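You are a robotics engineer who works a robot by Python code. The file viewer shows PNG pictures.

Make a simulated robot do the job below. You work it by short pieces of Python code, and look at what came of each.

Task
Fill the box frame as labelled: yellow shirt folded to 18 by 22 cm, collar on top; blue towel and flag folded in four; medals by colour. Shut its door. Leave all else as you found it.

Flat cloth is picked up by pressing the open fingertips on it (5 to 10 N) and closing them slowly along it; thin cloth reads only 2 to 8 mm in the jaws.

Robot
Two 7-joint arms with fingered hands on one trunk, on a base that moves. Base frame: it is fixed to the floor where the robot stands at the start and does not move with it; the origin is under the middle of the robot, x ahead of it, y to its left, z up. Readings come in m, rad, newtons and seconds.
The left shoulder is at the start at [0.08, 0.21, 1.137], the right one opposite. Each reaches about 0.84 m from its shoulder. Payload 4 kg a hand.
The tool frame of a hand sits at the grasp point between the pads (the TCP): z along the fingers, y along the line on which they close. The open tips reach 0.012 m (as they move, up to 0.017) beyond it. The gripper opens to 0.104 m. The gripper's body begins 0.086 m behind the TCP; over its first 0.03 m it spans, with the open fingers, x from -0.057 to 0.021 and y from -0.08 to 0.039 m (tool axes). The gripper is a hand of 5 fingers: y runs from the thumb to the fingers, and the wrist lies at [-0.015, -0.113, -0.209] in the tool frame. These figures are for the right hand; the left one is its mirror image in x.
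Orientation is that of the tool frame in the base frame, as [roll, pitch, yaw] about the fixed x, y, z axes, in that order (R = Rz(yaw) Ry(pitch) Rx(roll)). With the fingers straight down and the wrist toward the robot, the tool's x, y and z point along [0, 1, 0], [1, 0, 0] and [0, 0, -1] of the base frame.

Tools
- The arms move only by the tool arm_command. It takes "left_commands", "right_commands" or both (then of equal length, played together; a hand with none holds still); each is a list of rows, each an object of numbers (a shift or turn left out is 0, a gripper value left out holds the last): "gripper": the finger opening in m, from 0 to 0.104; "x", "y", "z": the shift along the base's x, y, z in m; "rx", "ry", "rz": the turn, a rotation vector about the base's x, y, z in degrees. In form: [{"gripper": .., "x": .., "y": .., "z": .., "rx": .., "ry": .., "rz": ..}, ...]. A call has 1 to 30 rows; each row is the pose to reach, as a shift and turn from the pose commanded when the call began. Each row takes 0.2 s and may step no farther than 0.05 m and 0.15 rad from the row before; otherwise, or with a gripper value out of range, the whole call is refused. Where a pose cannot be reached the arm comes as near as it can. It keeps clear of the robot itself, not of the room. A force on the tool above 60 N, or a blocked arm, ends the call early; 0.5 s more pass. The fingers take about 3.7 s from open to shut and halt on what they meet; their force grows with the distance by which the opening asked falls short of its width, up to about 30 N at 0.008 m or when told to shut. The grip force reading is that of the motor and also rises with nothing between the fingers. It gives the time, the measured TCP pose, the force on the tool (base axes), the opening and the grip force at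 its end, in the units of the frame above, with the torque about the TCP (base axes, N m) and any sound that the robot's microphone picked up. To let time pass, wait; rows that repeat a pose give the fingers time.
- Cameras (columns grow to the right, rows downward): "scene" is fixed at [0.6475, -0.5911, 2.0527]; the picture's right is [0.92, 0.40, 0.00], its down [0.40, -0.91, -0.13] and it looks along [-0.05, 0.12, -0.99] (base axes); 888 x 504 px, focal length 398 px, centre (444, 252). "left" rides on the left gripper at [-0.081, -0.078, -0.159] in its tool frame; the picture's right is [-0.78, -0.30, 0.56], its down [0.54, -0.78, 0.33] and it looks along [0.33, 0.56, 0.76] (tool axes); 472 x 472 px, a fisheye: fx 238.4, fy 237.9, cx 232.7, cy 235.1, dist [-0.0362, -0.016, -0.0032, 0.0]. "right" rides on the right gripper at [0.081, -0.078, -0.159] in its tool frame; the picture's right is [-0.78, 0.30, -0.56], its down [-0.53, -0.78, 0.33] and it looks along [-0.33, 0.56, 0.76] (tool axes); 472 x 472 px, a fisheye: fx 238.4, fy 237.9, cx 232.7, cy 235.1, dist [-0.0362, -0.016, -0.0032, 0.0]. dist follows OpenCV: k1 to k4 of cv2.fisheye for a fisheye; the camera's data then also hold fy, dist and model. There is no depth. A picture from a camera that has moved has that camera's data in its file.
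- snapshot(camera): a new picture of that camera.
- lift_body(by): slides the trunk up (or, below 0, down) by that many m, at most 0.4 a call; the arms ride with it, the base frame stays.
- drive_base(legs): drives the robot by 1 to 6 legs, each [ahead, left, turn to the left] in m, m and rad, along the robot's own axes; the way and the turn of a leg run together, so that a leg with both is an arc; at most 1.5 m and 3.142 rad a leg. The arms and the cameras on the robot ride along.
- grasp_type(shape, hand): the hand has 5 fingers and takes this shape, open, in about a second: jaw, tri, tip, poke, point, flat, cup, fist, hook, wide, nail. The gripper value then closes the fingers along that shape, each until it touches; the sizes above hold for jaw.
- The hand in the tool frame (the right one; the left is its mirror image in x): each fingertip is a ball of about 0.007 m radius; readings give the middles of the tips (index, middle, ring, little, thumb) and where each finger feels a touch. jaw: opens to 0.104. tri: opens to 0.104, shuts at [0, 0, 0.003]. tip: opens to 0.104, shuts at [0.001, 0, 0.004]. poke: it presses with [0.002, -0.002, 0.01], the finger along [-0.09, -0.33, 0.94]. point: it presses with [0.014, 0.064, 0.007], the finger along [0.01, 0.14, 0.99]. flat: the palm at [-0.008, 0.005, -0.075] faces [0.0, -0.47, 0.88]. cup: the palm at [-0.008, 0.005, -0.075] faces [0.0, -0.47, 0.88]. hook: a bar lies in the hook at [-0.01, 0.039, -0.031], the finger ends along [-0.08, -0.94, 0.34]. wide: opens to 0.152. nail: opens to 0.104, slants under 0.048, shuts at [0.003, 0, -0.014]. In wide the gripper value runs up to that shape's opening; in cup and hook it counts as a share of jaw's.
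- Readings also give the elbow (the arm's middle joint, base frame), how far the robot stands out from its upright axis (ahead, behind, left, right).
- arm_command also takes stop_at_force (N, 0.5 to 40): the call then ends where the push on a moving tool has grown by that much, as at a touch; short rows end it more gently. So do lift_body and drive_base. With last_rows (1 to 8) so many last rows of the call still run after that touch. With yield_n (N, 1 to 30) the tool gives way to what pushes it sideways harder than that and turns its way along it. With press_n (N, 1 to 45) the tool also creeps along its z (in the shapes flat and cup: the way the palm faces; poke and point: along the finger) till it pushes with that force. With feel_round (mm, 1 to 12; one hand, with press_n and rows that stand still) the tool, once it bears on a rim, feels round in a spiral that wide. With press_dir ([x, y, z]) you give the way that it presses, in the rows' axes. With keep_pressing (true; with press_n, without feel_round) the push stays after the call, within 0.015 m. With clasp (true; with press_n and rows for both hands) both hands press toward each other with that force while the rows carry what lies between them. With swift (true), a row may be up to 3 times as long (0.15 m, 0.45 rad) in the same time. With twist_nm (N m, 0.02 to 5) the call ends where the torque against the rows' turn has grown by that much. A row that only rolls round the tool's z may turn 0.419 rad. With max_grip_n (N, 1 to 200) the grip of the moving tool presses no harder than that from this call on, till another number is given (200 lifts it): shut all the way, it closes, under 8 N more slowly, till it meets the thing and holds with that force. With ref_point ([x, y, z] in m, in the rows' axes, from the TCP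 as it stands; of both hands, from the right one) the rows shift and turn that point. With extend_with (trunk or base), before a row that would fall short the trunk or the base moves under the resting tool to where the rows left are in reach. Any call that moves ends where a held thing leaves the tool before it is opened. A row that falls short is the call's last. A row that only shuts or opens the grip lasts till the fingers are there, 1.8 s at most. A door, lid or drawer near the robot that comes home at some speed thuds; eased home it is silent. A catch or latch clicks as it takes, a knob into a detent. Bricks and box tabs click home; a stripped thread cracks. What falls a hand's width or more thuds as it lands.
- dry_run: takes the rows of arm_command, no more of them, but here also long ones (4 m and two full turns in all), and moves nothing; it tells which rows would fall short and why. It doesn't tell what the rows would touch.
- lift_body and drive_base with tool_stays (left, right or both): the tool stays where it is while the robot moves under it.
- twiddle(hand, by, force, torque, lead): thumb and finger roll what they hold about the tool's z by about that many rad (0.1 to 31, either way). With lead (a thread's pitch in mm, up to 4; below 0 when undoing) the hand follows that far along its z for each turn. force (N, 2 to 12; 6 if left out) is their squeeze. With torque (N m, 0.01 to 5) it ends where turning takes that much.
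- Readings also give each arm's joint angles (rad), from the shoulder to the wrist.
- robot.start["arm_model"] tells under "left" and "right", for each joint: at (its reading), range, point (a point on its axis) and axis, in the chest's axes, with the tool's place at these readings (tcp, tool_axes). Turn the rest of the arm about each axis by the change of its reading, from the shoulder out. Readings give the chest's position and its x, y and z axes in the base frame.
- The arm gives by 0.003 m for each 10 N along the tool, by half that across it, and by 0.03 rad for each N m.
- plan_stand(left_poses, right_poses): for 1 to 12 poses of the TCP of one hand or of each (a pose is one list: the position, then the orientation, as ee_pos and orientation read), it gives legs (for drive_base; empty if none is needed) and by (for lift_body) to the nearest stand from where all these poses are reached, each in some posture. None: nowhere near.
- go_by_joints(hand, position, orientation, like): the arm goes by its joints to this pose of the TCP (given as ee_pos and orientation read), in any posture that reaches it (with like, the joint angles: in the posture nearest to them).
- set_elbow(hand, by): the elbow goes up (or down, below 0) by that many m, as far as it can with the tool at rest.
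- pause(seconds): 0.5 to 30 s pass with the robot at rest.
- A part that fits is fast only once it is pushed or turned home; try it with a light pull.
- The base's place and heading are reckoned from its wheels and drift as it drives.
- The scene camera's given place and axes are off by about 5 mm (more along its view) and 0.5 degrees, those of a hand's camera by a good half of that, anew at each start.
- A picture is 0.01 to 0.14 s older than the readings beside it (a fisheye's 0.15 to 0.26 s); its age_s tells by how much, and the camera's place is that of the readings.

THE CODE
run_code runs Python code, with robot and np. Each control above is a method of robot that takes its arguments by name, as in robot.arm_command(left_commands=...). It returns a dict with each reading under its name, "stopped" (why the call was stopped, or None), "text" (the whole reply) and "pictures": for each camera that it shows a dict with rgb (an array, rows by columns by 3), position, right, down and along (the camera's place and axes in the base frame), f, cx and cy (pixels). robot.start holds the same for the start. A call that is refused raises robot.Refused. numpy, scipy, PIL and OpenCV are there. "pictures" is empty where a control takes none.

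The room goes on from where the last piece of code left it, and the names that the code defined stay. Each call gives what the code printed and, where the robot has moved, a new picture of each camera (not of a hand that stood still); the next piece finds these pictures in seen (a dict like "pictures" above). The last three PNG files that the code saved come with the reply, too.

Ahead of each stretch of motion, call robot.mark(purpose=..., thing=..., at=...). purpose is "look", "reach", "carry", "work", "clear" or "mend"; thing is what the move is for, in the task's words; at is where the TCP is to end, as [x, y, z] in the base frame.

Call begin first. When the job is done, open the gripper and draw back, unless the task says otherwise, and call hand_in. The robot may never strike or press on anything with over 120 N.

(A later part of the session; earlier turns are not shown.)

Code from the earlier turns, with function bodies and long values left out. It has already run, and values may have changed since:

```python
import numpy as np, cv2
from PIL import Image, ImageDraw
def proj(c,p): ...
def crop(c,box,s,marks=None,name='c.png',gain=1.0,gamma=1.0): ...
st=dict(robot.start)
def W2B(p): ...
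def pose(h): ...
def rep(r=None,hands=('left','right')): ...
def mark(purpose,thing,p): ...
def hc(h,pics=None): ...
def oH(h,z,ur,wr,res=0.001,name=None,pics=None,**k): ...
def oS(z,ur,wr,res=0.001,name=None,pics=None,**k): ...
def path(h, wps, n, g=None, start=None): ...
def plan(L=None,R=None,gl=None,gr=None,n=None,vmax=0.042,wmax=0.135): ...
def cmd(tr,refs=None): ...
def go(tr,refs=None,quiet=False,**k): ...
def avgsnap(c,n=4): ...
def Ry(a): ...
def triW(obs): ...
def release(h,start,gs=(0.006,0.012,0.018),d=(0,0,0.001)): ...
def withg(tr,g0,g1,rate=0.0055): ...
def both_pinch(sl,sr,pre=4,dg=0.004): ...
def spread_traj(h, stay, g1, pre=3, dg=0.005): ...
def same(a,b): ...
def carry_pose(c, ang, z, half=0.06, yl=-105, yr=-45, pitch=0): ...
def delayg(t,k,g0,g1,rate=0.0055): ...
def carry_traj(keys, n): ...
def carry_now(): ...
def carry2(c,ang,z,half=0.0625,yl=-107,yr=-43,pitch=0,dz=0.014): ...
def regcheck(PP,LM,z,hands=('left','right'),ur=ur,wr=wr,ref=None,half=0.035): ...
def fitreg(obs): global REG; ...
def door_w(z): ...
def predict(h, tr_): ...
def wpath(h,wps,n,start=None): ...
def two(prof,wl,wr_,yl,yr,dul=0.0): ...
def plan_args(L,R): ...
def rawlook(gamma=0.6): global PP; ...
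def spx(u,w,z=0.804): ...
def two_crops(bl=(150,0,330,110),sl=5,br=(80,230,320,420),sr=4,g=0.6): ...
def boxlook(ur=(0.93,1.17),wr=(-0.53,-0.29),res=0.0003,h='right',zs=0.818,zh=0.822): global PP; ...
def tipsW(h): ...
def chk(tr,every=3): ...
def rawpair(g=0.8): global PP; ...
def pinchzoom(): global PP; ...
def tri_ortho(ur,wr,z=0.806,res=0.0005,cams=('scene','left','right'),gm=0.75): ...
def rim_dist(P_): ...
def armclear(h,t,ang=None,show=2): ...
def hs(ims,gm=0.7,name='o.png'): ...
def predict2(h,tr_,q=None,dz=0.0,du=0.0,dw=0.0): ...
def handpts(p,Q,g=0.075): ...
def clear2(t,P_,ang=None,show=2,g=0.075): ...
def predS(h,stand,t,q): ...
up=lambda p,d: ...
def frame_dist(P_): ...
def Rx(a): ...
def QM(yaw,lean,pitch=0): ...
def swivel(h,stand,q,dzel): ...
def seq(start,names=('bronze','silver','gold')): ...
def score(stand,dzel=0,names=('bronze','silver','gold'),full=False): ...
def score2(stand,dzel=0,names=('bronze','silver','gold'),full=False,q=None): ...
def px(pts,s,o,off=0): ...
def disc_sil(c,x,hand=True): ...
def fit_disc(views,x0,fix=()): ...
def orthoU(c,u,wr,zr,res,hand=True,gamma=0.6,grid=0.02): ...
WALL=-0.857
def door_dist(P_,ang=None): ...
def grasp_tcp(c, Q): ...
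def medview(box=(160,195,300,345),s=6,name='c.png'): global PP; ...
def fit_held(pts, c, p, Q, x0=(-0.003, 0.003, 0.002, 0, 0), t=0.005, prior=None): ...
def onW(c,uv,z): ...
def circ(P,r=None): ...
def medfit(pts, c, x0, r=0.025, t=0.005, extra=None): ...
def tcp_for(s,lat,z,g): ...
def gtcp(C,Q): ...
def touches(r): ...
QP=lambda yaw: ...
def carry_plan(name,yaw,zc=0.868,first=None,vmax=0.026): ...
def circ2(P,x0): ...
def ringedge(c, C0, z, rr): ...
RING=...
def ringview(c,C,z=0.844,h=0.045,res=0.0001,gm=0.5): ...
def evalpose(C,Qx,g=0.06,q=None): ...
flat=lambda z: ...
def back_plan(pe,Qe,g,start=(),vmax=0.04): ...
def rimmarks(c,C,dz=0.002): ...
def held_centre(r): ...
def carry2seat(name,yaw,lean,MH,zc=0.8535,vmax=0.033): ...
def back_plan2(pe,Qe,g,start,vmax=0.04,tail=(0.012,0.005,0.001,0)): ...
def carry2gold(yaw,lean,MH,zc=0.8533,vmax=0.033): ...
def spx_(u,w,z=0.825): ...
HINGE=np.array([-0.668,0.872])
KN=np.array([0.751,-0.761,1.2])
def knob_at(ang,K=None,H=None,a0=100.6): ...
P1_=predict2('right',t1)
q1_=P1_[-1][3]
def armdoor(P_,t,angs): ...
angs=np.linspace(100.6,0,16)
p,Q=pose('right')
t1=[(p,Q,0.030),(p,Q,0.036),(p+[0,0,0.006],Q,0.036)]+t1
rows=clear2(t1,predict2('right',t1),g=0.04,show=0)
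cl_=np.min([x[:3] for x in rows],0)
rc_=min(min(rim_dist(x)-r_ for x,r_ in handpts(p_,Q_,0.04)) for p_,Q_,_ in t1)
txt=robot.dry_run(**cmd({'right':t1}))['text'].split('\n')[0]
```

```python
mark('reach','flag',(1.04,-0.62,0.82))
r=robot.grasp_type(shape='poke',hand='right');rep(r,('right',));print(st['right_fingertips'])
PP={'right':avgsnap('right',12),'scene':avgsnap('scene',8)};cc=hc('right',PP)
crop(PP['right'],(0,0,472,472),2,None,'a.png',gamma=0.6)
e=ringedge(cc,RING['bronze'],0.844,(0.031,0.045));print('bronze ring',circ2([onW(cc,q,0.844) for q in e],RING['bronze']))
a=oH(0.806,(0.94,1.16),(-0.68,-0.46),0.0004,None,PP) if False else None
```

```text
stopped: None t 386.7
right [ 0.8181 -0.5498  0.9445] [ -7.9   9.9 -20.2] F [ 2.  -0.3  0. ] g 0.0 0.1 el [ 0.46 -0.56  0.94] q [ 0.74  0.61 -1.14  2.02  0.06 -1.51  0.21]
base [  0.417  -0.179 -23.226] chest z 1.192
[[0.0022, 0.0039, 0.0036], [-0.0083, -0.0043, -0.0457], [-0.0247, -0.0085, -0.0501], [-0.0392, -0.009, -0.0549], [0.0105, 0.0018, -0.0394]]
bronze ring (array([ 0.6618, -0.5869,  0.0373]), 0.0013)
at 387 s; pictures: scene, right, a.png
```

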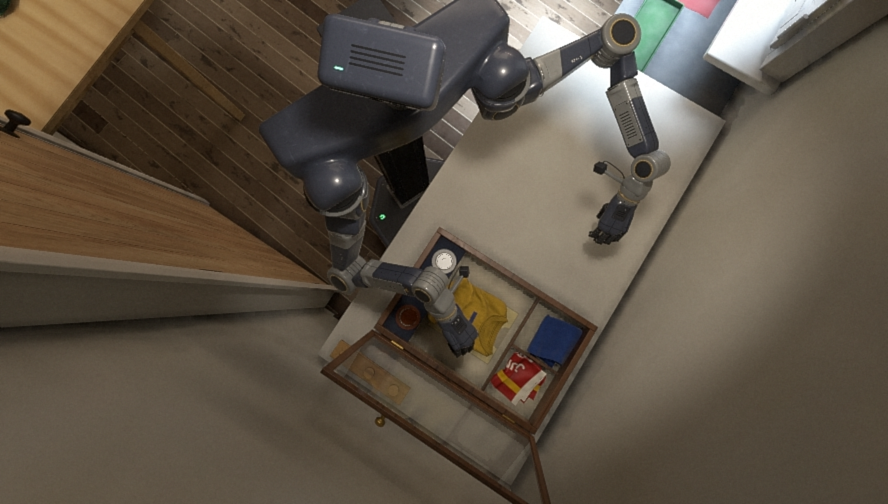

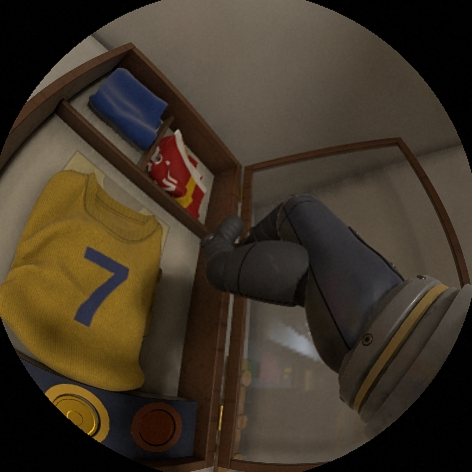

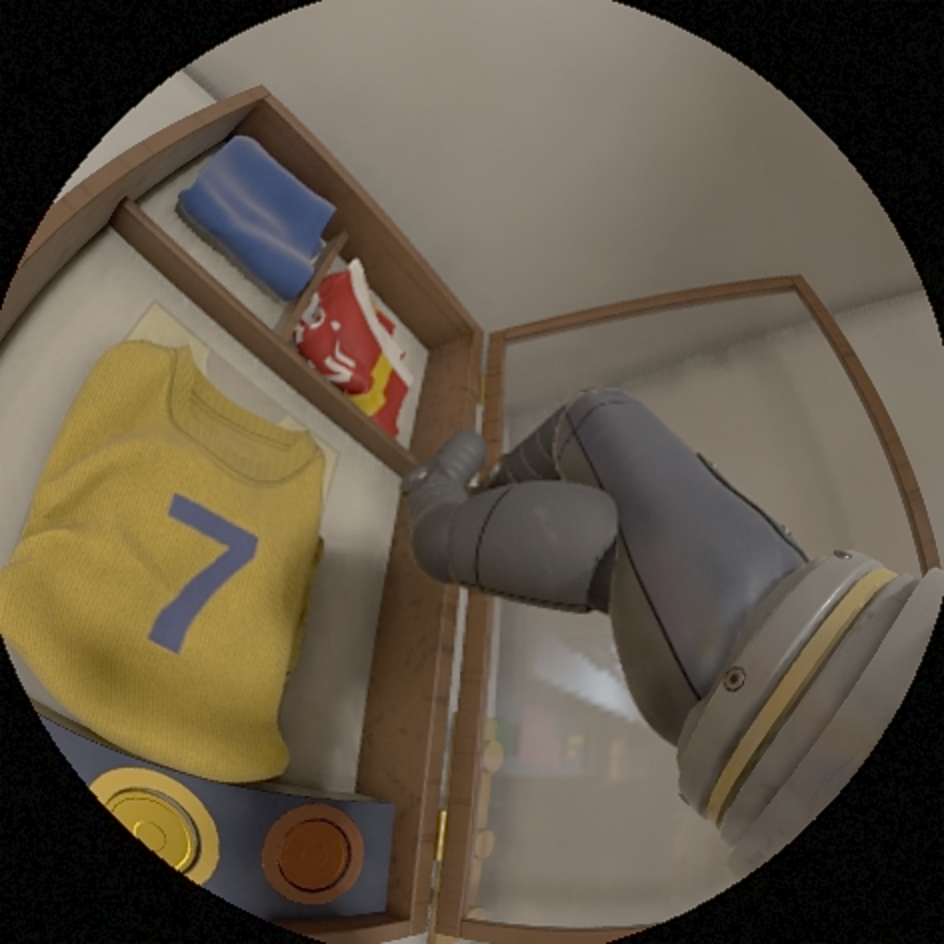

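```python
Pview10=PP;c10=cc
crop(PP['right'],(140,110,250,245),8,None,'a.png',gamma=0.6)
ur_,wr_=(0.94,1.16),(-0.68,-0.48)
hs([oH('right',0.807,ur_,wr_,0.0003,None,PP)[0],oS(0.807,ur_,wr_,0.0003,None,PP)[0]],0.8,'b.png')
for q in ((430,350),(412,430),(385,580),(357,790)): print('floor edge',np.round(onW(cc,np.array(q)/2-0.5,0.806),4))
for q in ((470,338),(452,480),(430,700),(412,915)): print('rim inner',np.round(onW(cc,np.array(q)/2-0.5,0.867),4))
```

```text
floor edge [ 1.1327 -0.6511  0.806 ]
floor edge [ 1.0163 -0.6489  0.806 ]
floor edge [ 0.8679 -0.6492  0.806 ]
floor edge [ 0.7034 -0.6505  0.806 ]
rim inner [ 1.1054 -0.6413  0.867 ]
rim inner [ 0.9368 -0.6402  0.867 ]
rim inner [ 0.7746 -0.6431  0.867 ]
rim inner [ 0.6163 -0.6466  0.867 ]
at 387 s; pictures: a.png, b.png
```

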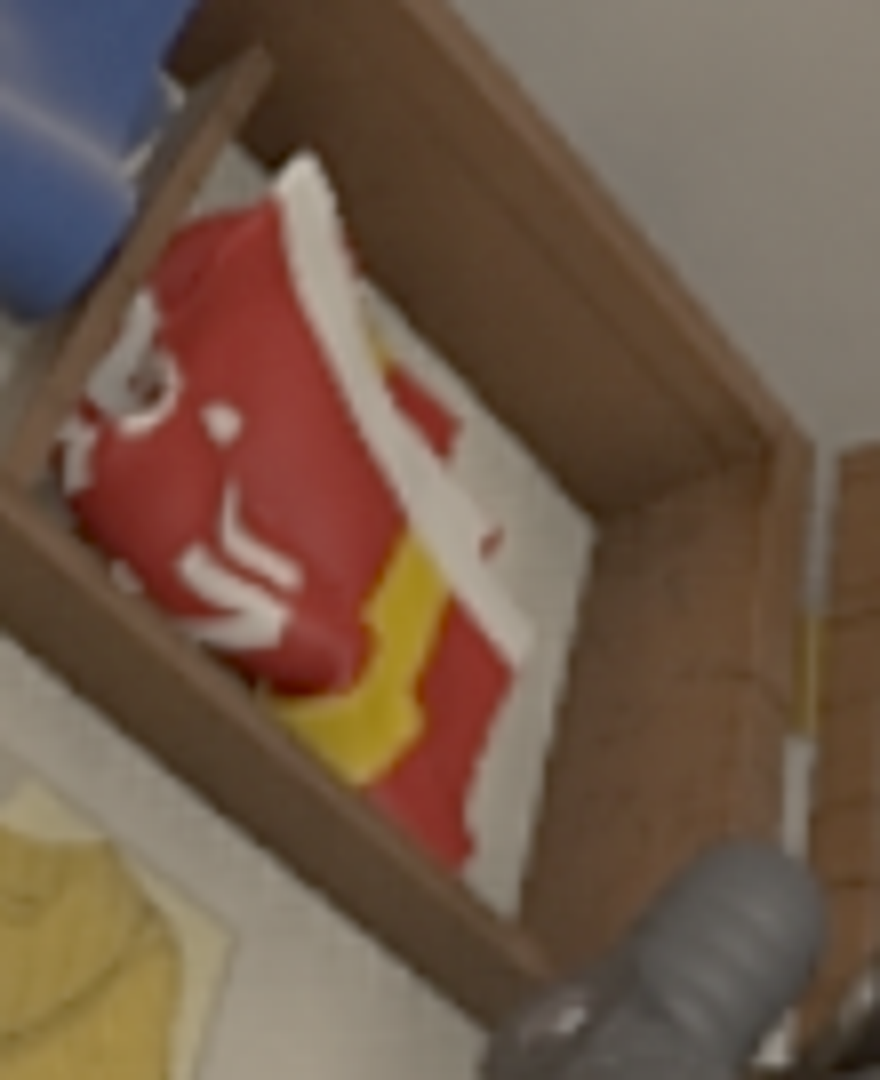

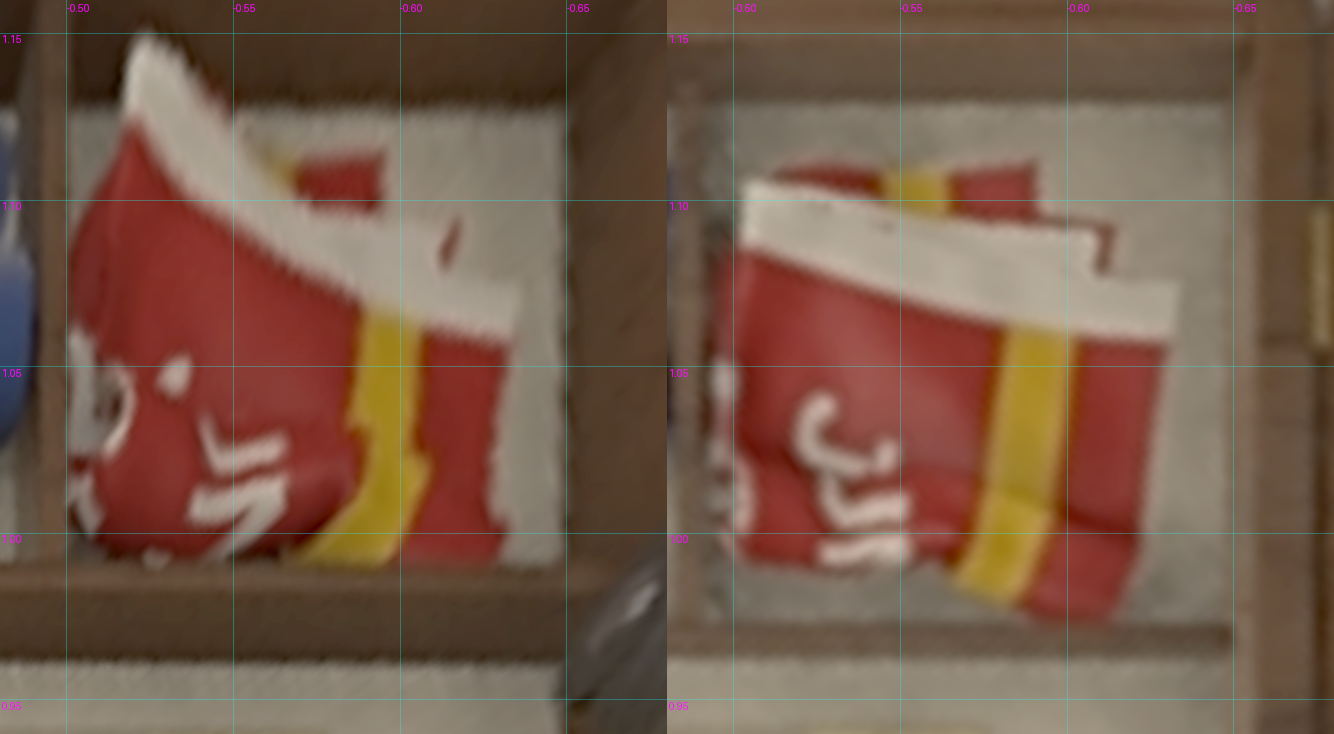

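```python
Qf=QM(0,30,10);TIP=np.array([0.0022,0.0039,0.0036])
F0=np.array([1.046,-0.6195,0.818]);F1=F0+[0.028,0.007,0]
pf=F0-Qf@TIP
t=plan(R=[((0.95,-0.585,0.915),QM(-3,27,10)),(pf+[-0.02,0.012,0.055],Qf),(pf+[-0.002,0.002,0.016],Qf)],vmax=0.036)['right']+[(pf+[0,0,0.006],Qf,None),(pf+[0,0,0.001],Qf,None),(pf,Qf,None)]
PK=[((0.0022,0.0039,0.0036),0.007),((0.005,0.016,-0.02),0.009),((0.007,0.027,-0.045),0.01),((-0.009,0.015,-0.038),0.009),((-0.026,0.012,-0.042),0.009),((-0.043,0.012,-0.047),0.009),((-0.046,0.02,-0.085),0.012),((0.005,-0.025,-0.04),0.011),((0.005,-0.04,-0.07),0.02),((0.081,-0.078,-0.159),0.018)]
def wallgap(x): return np.hypot(max(x[1]+0.648,0),max(x[2]-0.867,0))
for p_,Q_,_ in t[-6:]:
    X=[(p_+Q_@np.array(a),r_) for a,r_ in PK];print(np.round(p_,3),'wall %.3f door %.3f'%(min(wallgap(x)-r_ for x,r_ in X),min(door_dist(x)-r_-0.012 for x,r_ in X)),'low others %.3f'%min(x[2]-r_ for x,r_ in X[3:]))
tt=t+[(F1-Qf@TIP,Qf,None)];P_=predict2('right',tt);print(armdoor(P_,tt,[100.6]*len(tt)),'elbow',np.round([x[0] for x in P_[::3]],2).tolist(),P_[-1][3].round(2))
print('forearm/rim',min(rim_dist(x[0]+(x[1]-x[0])*s_)-r_ for x in P_ for s_,r_ in ((0,0.06),(0.15,0.05),(0.3,0.04),(0.6,0.04),(1,0.045))))
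txt=robot.dry_run(**cmd({'right':tt}))['text'].split('\n')[0];print(txt)
```

```text
[ 1.024 -0.609  0.873] wall 0.032 door 0.047 low others 0.889
[ 1.034 -0.614  0.853] wall 0.027 door 0.038 low others 0.870
[ 1.039 -0.618  0.837] wall 0.023 door 0.032 low others 0.854
[ 1.041 -0.62   0.827] wall 0.019 door 0.028 low others 0.844
[ 1.041 -0.62   0.822] wall 0.015 door 0.027 low others 0.839
[ 1.041 -0.62   0.821] wall 0.014 door 0.027 low others 0.838
door 0.055 wall 0.214 frame 0.214 err 0.0001 q6max 1.47 q4 0.54..1.95 elbow [[0.47, -0.57, 0.95], [0.52, -0.58, 0.98], [0.57, -0.58, 1.01], [0.6, -0.56, 1.02], [0.6, -0.55, 1.01]] [ 0.06  1.05 -1.02  0.54  0.11 -0.62  0.31]
forearm/rim 0.07532585193741215
every row is in reach
at 387 s; pictures: scene
```

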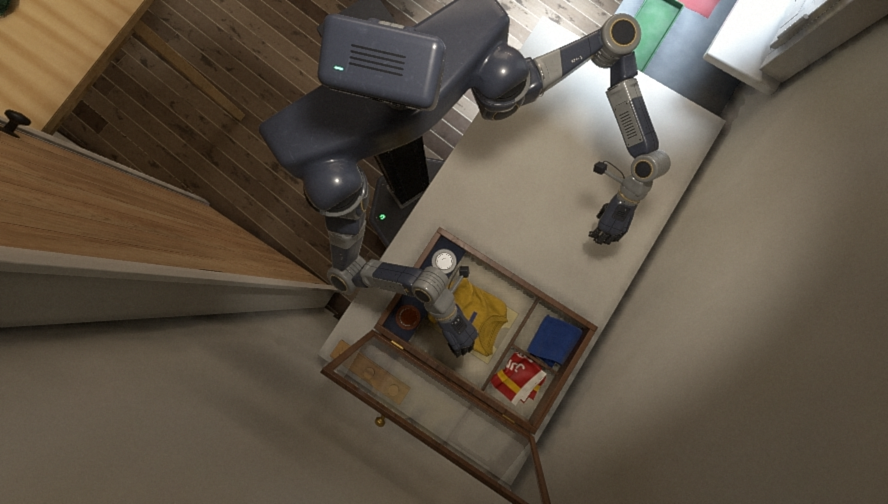

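```python
mark('reach','flag',pf)
r=go({'right':t});print(r.get('right_touch'))
PP={'right':avgsnap('right',10),'scene':avgsnap('scene',8)};cc=hc('right',PP)
crop(PP['right'],(110,160,290,360),5,proj(cc,W2B(np.array([F0*[1,1,0]+[0,0,0.807],F1*[1,1,0]+[0,0,0.807],[1.074,-0.636,0.807],[1.094,-0.618,0.807],[1.115,-0.596,0.807]]))),'a.png',gamma=0.55)
oS(0.807,ur_,wr_,0.0003,None,PP)[0].save('b.png')
```

```text
stopped: None t 390.0
  > right joints allow a turn about the tool's z of: [1.047, -0.873]
right [ 1.0421 -0.6197  0.8215] [ -0.1  10.1 -30.1] F [ 1.3 -0.2  0.3] g 0.0 0.0 el [ 0.6  -0.55  1.01] q [ 0.19  0.96 -1.02  0.77  0.05 -0.71  0.29]
base [  0.417  -0.179 -23.226] chest z 1.1921
None
at 390 s; pictures: scene, right, a.png, b.png
```

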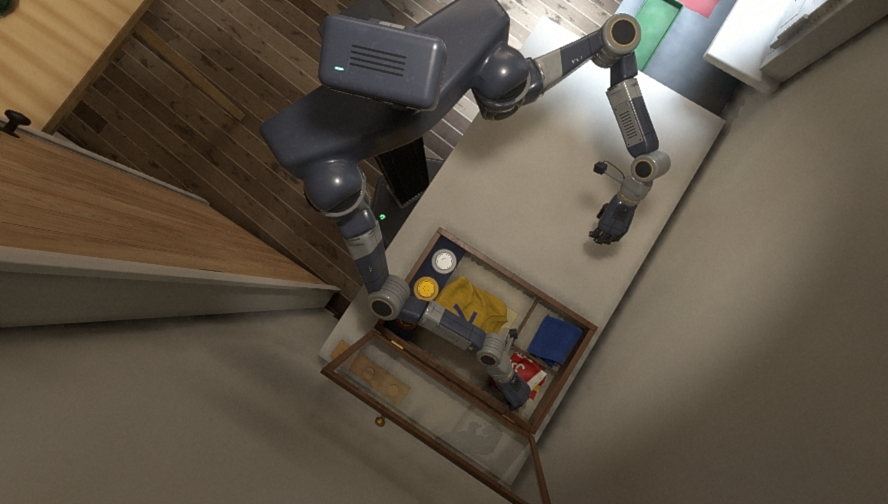

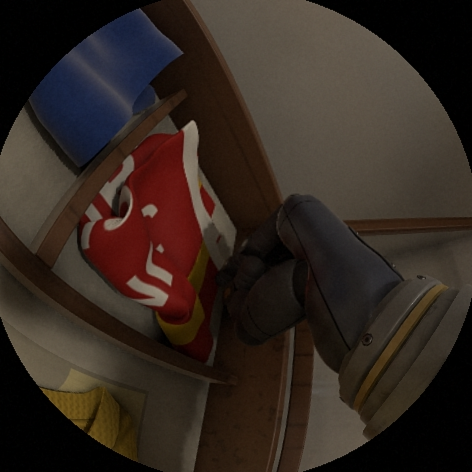

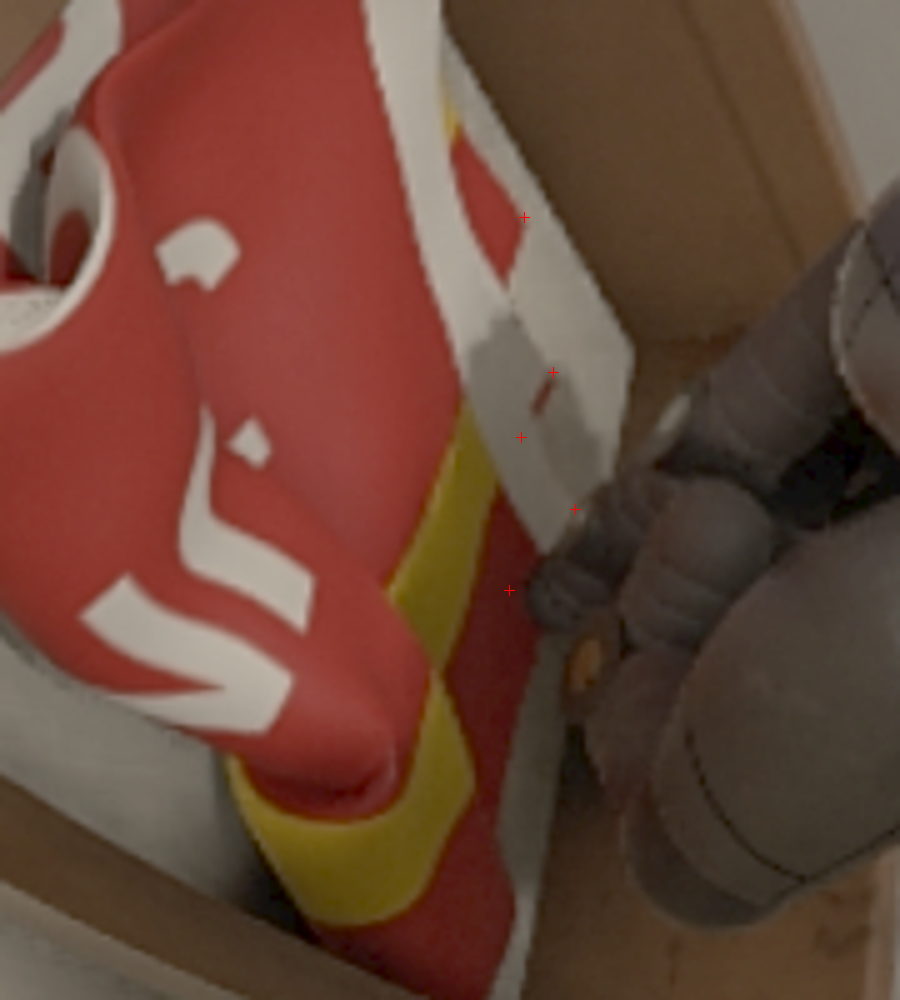

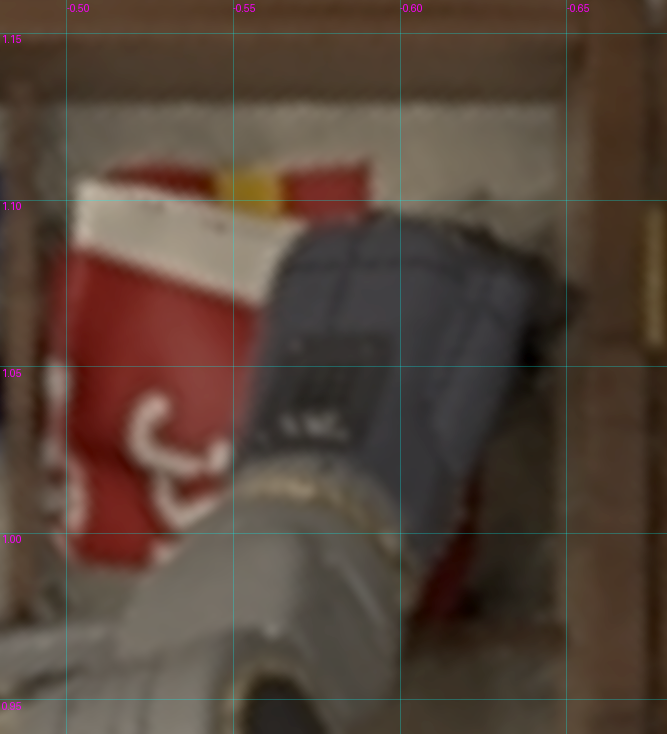

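```python
p,Q=pose('right');d=np.array([0.027,0.007,0]);p1=pf+[0,0,-0.003]
mark('work','flag',p1+d)
s=[0,0,0,0.08,0.22,0.4,0.6,0.78,0.92,1,1]
r=go({'right':[(p1+d*a,Qf,None) for a in s]},press_n=4,press_dir=[0,0,-1]);touches(r)
PP={'right':avgsnap('right',10),'scene':avgsnap('scene',8)};cc=hc('right',PP)
crop(PP['right'],(110,160,290,360),5,proj(cc,W2B(np.array([[1.074,-0.636,0.807],[1.094,-0.618,0.807],[1.115,-0.596,0.807]]))),'a.png',gamma=0.55)
oS(0.807,ur_,wr_,0.0003,None,PP)[0].save('b.png')
```

```text
stopped: None t 392.6
  > right joints allow a turn about the tool's z of: [0.698, -0.698]
right [ 1.0685 -0.6118  0.816 ] [  0.4  10.1 -30.1] F [-0.6 -1.4  3.7] g 0.0 0.1 el [ 0.62 -0.54  1.03] q [ 0.06  1.03 -1.    0.56  0.07 -0.62  0.31]
base [  0.417  -0.179 -23.226] chest z 1.1921
tips W [[1.0699, -0.6118, 0.812], [1.0565, -0.5968, 0.8592], [1.0507, -0.6059, 0.874], [1.0484, -0.6124, 0.8858], [1.0595, -0.5865, 0.8481]]
tips tool [[0.0021, 0.0007, 0.0036], [-0.0093, -0.0041, -0.0462], [-0.0249, -0.0073, -0.0551], [-0.0366, -0.0076, -0.0623], [0.0054, -0.0031, -0.0414]]
touch None
at 393 s; pictures: scene, right, a.png, b.png
```

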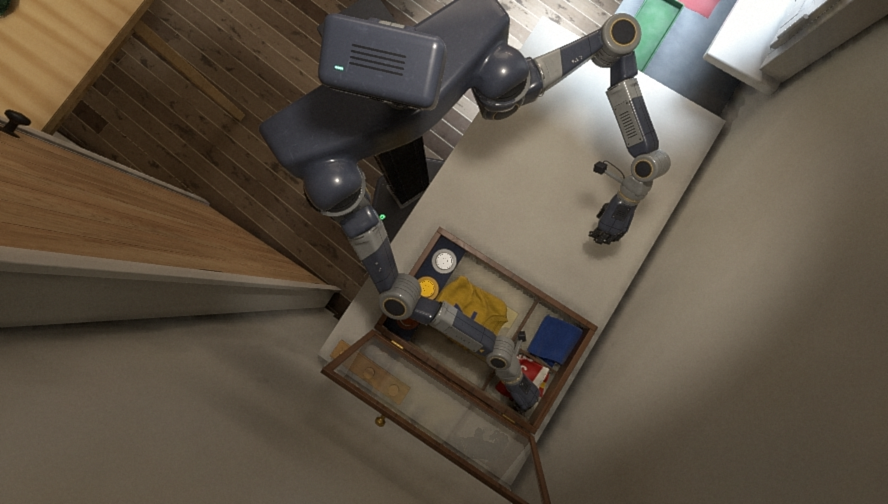

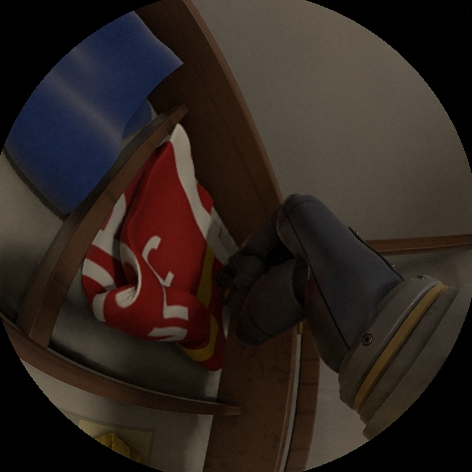

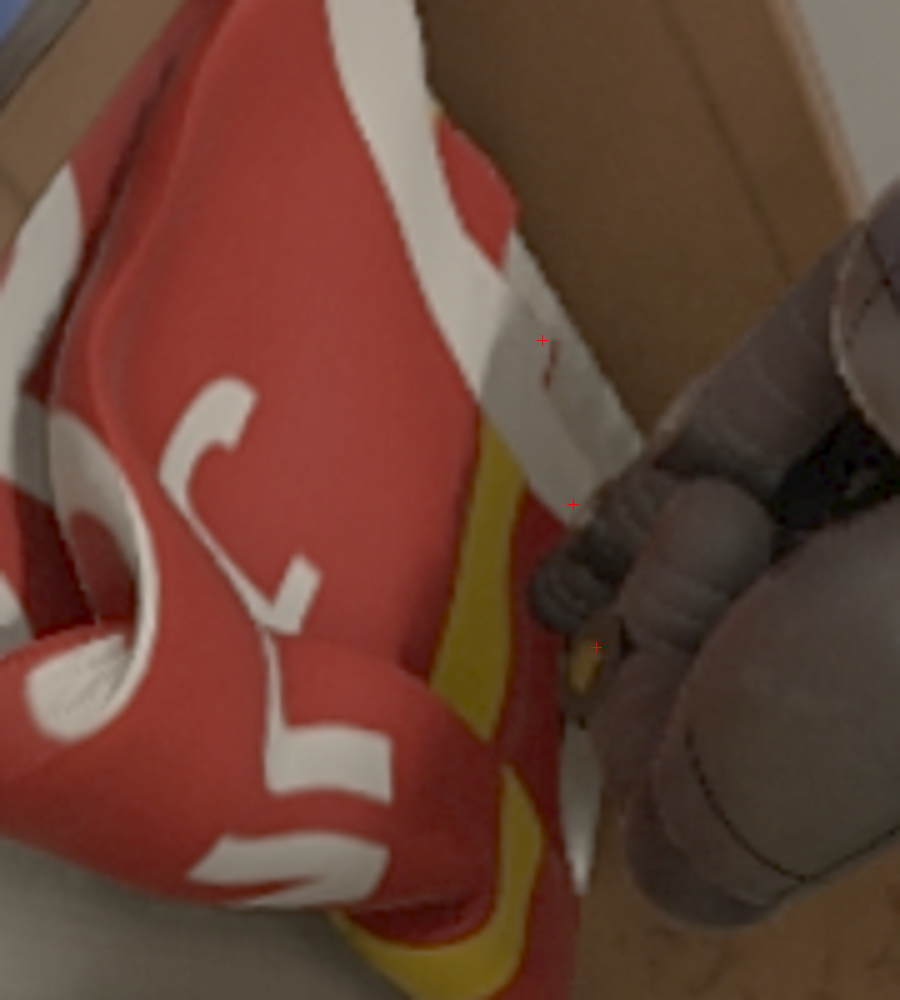

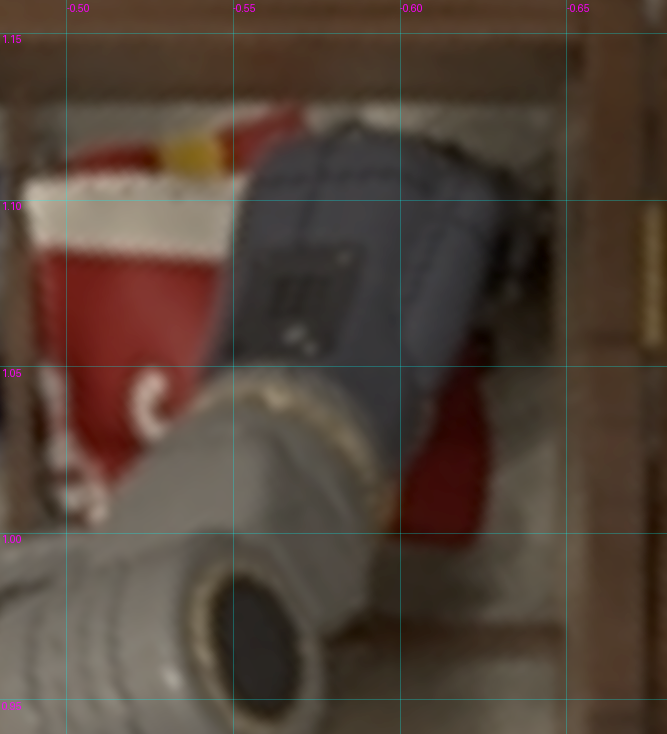

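```python
ur_,wr_=(0.95,1.15),(-0.66,-0.47)
oH('right',0.807,ur_,wr_,0.00025,None,PP)[0].save('a.png')
im=Image.open('a.png');a=np.array(im).astype(float)/255;Image.fromarray((255*a**0.6).astype(np.uint8)).save('a.png')
crop(PP['right'],(60,100,280,390),3,None,'b.png',gamma=0.5)
```

```text
at 393 s; pictures: a.png, b.png
```

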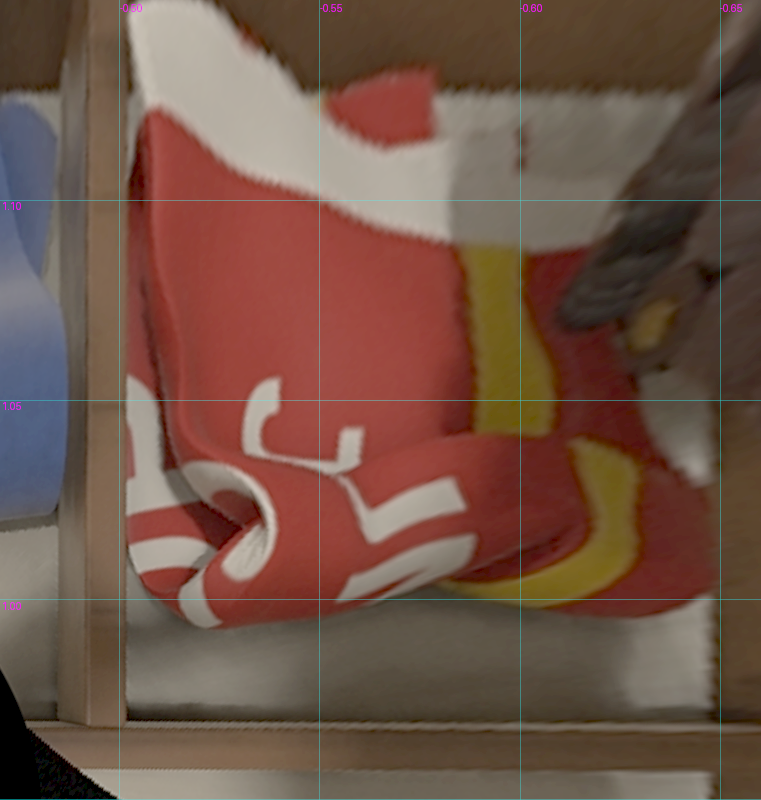

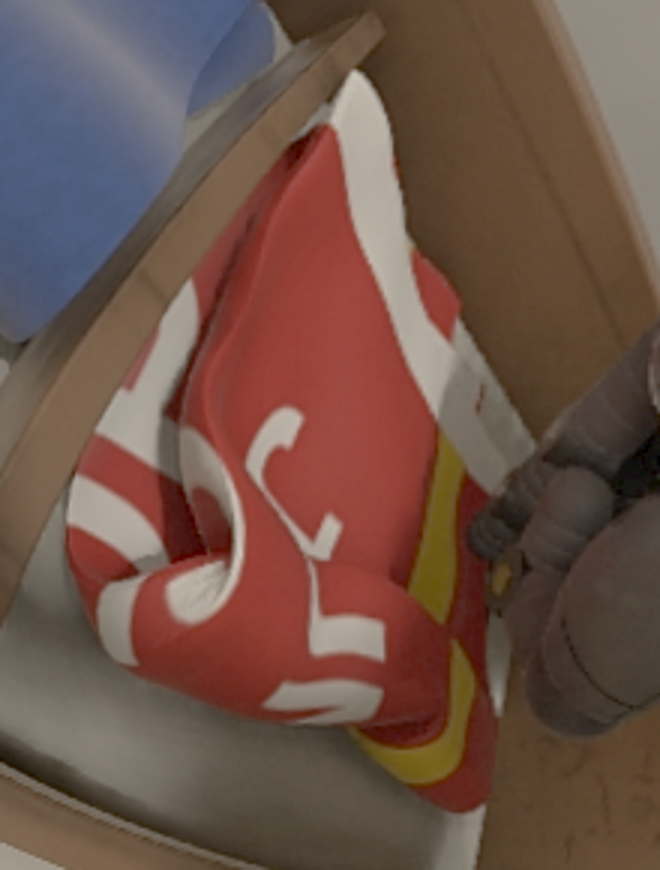

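```python
p,Q=pose('right');d=np.array([0.006,0.012,0]);p1=p.copy()
mark('work','flag',p1+d)
s=[0.1,0.3,0.55,0.8,0.95,1,1]
r=go({'right':[(p1+d*a,Qf,None) for a in s]},press_n=3.5,press_dir=[0,0,-1]);touches(r)
def flagview():
    global PP,cc
    PP={'right':avgsnap('right',10),'scene':avgsnap('scene',8)};cc=hc('right',PP)
    a=oH('right',0.807,ur_,wr_,0.00025,None,PP)[0];b=oS(0.807,ur_,wr_,0.00025,None,PP)[0];hs([a,b],0.65,'a.png')
flagview()
```

```text
stopped: None t 394.1
  > right joints allow a turn about the tool's z of: [0.698, -0.524]
right [ 1.0744 -0.6001  0.8161] [ -0.1   9.9 -29.9] F [ 0.3 -3.6  2.8] g 0.0 0.0 el [ 0.63 -0.53  1.03] q [ 0.02  1.04 -0.99  0.52  0.06 -0.63  0.34]
base [  0.417  -0.179 -23.226] chest z 1.1921
tips W [[1.0765, -0.6003, 0.8132], [1.0627, -0.5851, 0.8594], [1.0569, -0.5942, 0.8741], [1.0545, -0.6007, 0.886], [1.0657, -0.5748, 0.8483]]
tips tool [[0.0014, 0.0016, 0.0029], [-0.0093, -0.0041, -0.0462], [-0.0249, -0.0073, -0.0551], [-0.0366, -0.0076, -0.0623], [0.0054, -0.0031, -0.0414]]
touch None
at 394 s; pictures: scene, right, a.png
```

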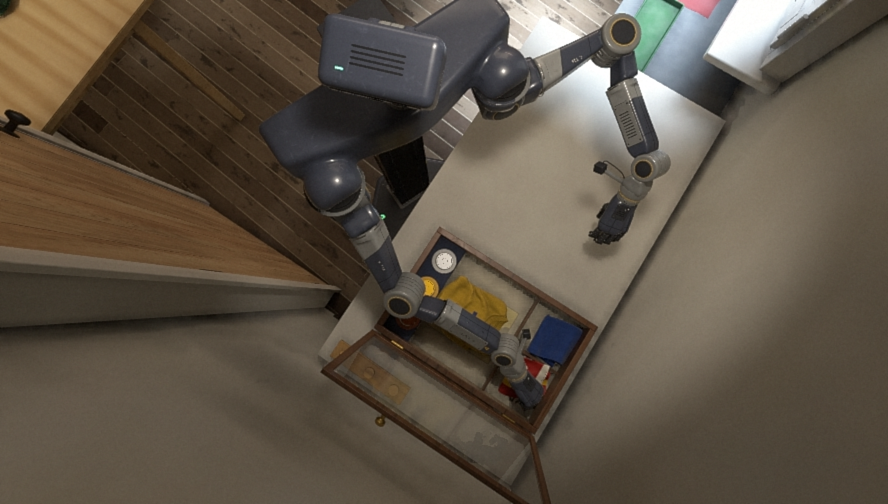

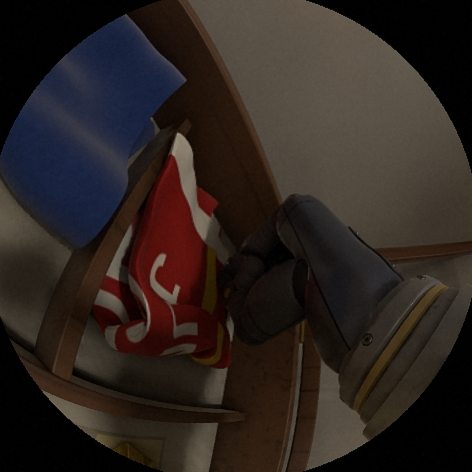

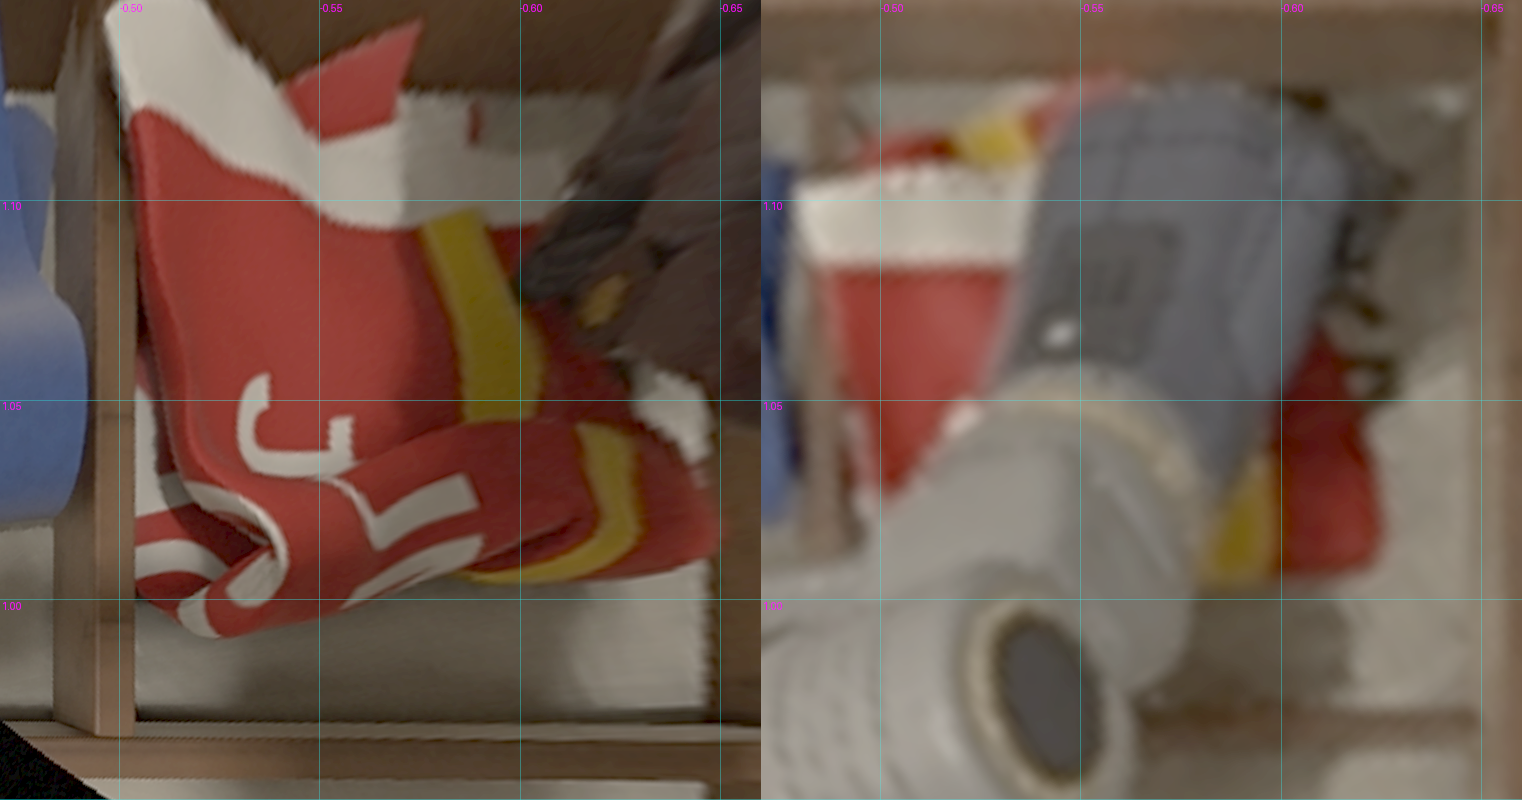

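```python
p,Q=pose('right');d=np.array([-0.034,-0.019,0]);p1=p.copy()
mark('mend','flag',p1+d)
s=[0.04,0.14,0.28,0.43,0.58,0.73,0.87,0.96,1,1]
r=go({'right':[(p1+d*a,Qf,None) for a in s]},press_n=3.5,press_dir=[0,0,-1]);touches(r)
flagview()
```

```text
stopped: None t 396.3
  > right joints allow a turn about the tool's z of: [1.047, -0.873]
right [ 1.0414 -0.6177  0.816 ] [  0.1  10.2 -30. ] F [3.4 0.5 4.1] g 0.0 0.0 el [ 0.59 -0.55  1.01] q [ 0.18  0.94 -1.    0.76  0.03 -0.7   0.29]
base [  0.417  -0.179 -23.226] chest z 1.1921
tips W [[1.0452, -0.618, 0.8122], [1.0294, -0.6027, 0.8592], [1.0235, -0.6118, 0.8739], [1.0211, -0.6183, 0.8858], [1.0324, -0.5924, 0.8481]]
tips tool [[0.002, 0.0031, 0.004], [-0.0093, -0.0041, -0.0462], [-0.0249, -0.0073, -0.0551], [-0.0366, -0.0076, -0.0623], [0.0054, -0.0031, -0.0414]]
touch None
at 396 s; pictures: scene, right, a.png
```

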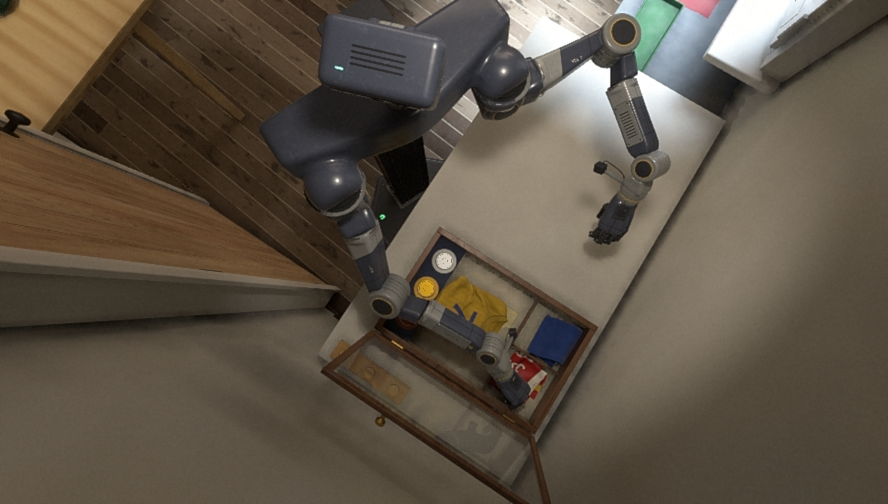

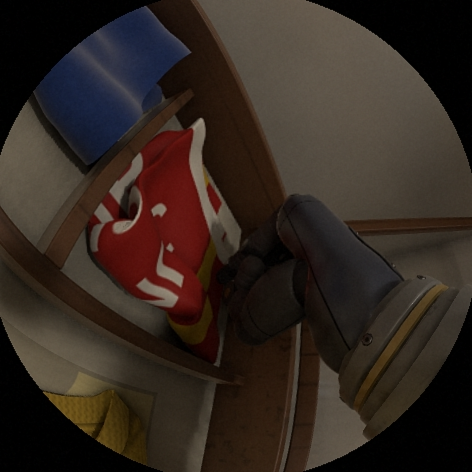

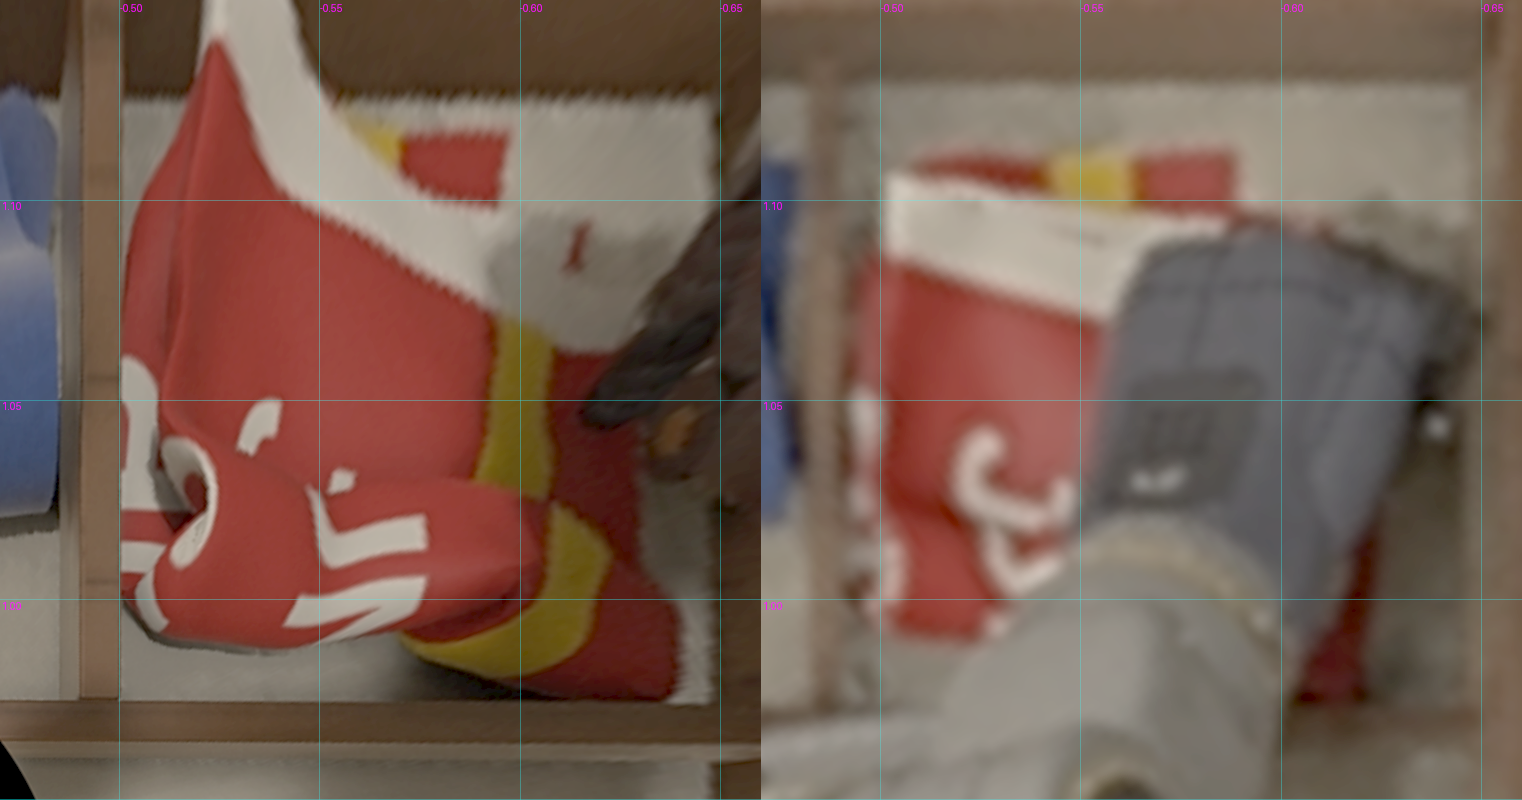

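```python
p,Q=pose('right');Q2=QM(32,35,3)
pu=np.array([1.055,-0.585,0.9])
t=[(p+[0,0,0.004],Qf,None)]+plan(R=[(p+[0,0.004,0.025],Qf),(pu,QM(28,34,4))],vmax=0.03)['right']
P_=predict2('right',t);print(armdoor(P_,t,[100.6]*len(t)),len(t))
for p_,Q_,_ in t[::2]+t[-1:]:
    X=[(p_+Q_@np.array(a),r_) for a,r_ in PK];print(np.round(p_,3),'wall %.3f'%(min(wallgap(x)-r_ for x,r_ in X)),'low others %.3f'%min(x[2]-r_ for x,r_ in X[3:]))
X=handpts(t[-1][0],t[-1][1],0.104);print('open hand: door',min(door_dist(x)-r_-0.012 for x,r_ in X),'low',min(x[2]-r_ for x,r_ in X))
tt=t+plan(R=[((1.076,-0.604,0.816),Q2)],n=8)['right'][-1:]
P_=predict2('right',tt);print(armdoor(P_[-1:],tt[-1:],[100.6]),P_[-1][3].round(2),P_[-1][0].round(2))
print(robot.dry_run(**cmd({'right':tt}))['text'].split('\n')[0])
```

```text
door 0.051 wall 0.210 frame 0.315 err 0.0001 q6max 0.76 q4 0.75..0.94 7
[ 1.041 -0.618  0.82 ] wall 0.014 low others 0.836
[ 1.042 -0.61   0.853] wall 0.031 low others 0.870
[ 1.048 -0.597  0.89 ] wall 0.049 low others 0.906
[ 1.055 -0.585  0.9  ] wall 0.064 low others 0.918
[ 1.055 -0.585  0.9  ] wall 0.064 low others 0.918
open hand: door 0.048528828184603814 low 0.8861605754179613
door 0.063 wall 0.234 frame 0.349 err 0.0001 q6max 0.46 q4 0.50..0.50 [ 0.16  1.08 -1.07  0.5   1.01 -0.46 -0.94] [ 0.62 -0.56  1.04]
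every row is in reach
at 396 s; pictures: scene
```

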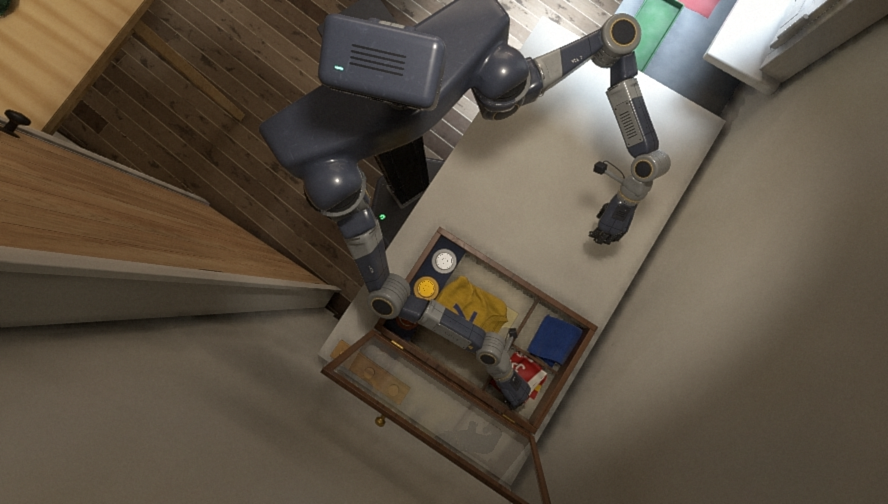

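```python
mark('reach','flag',(1.076,-0.604,0.816))
r=go({'right':t})
r=robot.grasp_type(shape='tip',hand='right');rep(r,('right',));print(st['right_fingertips'])
flagview()
```

```text
stopped: None t 398.1
  > right joints allow a turn about the tool's z of: [1.92, -0.873]
right [ 1.0536 -0.5865  0.8969] [ 27.9   3.7 -33.9] F [-0.1 -1.5 -0.9] g 0.0 0.0 el [ 0.59 -0.59  1.04] q [ 0.3   1.08 -1.06  0.93  0.66 -0.75 -0.52]
base [  0.417  -0.179 -23.226] chest z 1.1921
stopped: None t 399.0
right [ 1.0535 -0.5867  0.8968] [ 27.8   3.7 -33.7] F [-0.2 -1.7 -1.1] g 0.0991 0.0 el [ 0.59 -0.59  1.04] q [ 0.3   1.08 -1.06  0.93  0.66 -0.75 -0.52]
base [  0.417  -0.179 -23.226] chest z 1.1921
[[0.0004, 0.0575, 0.0038], [-0.0093, -0.0041, -0.0462], [-0.0249, -0.0073, -0.0551], [-0.0351, -0.0079, -0.062], [0.0, -0.0573, 0.0015]]
at 399 s; pictures: scene, right, a.png
```

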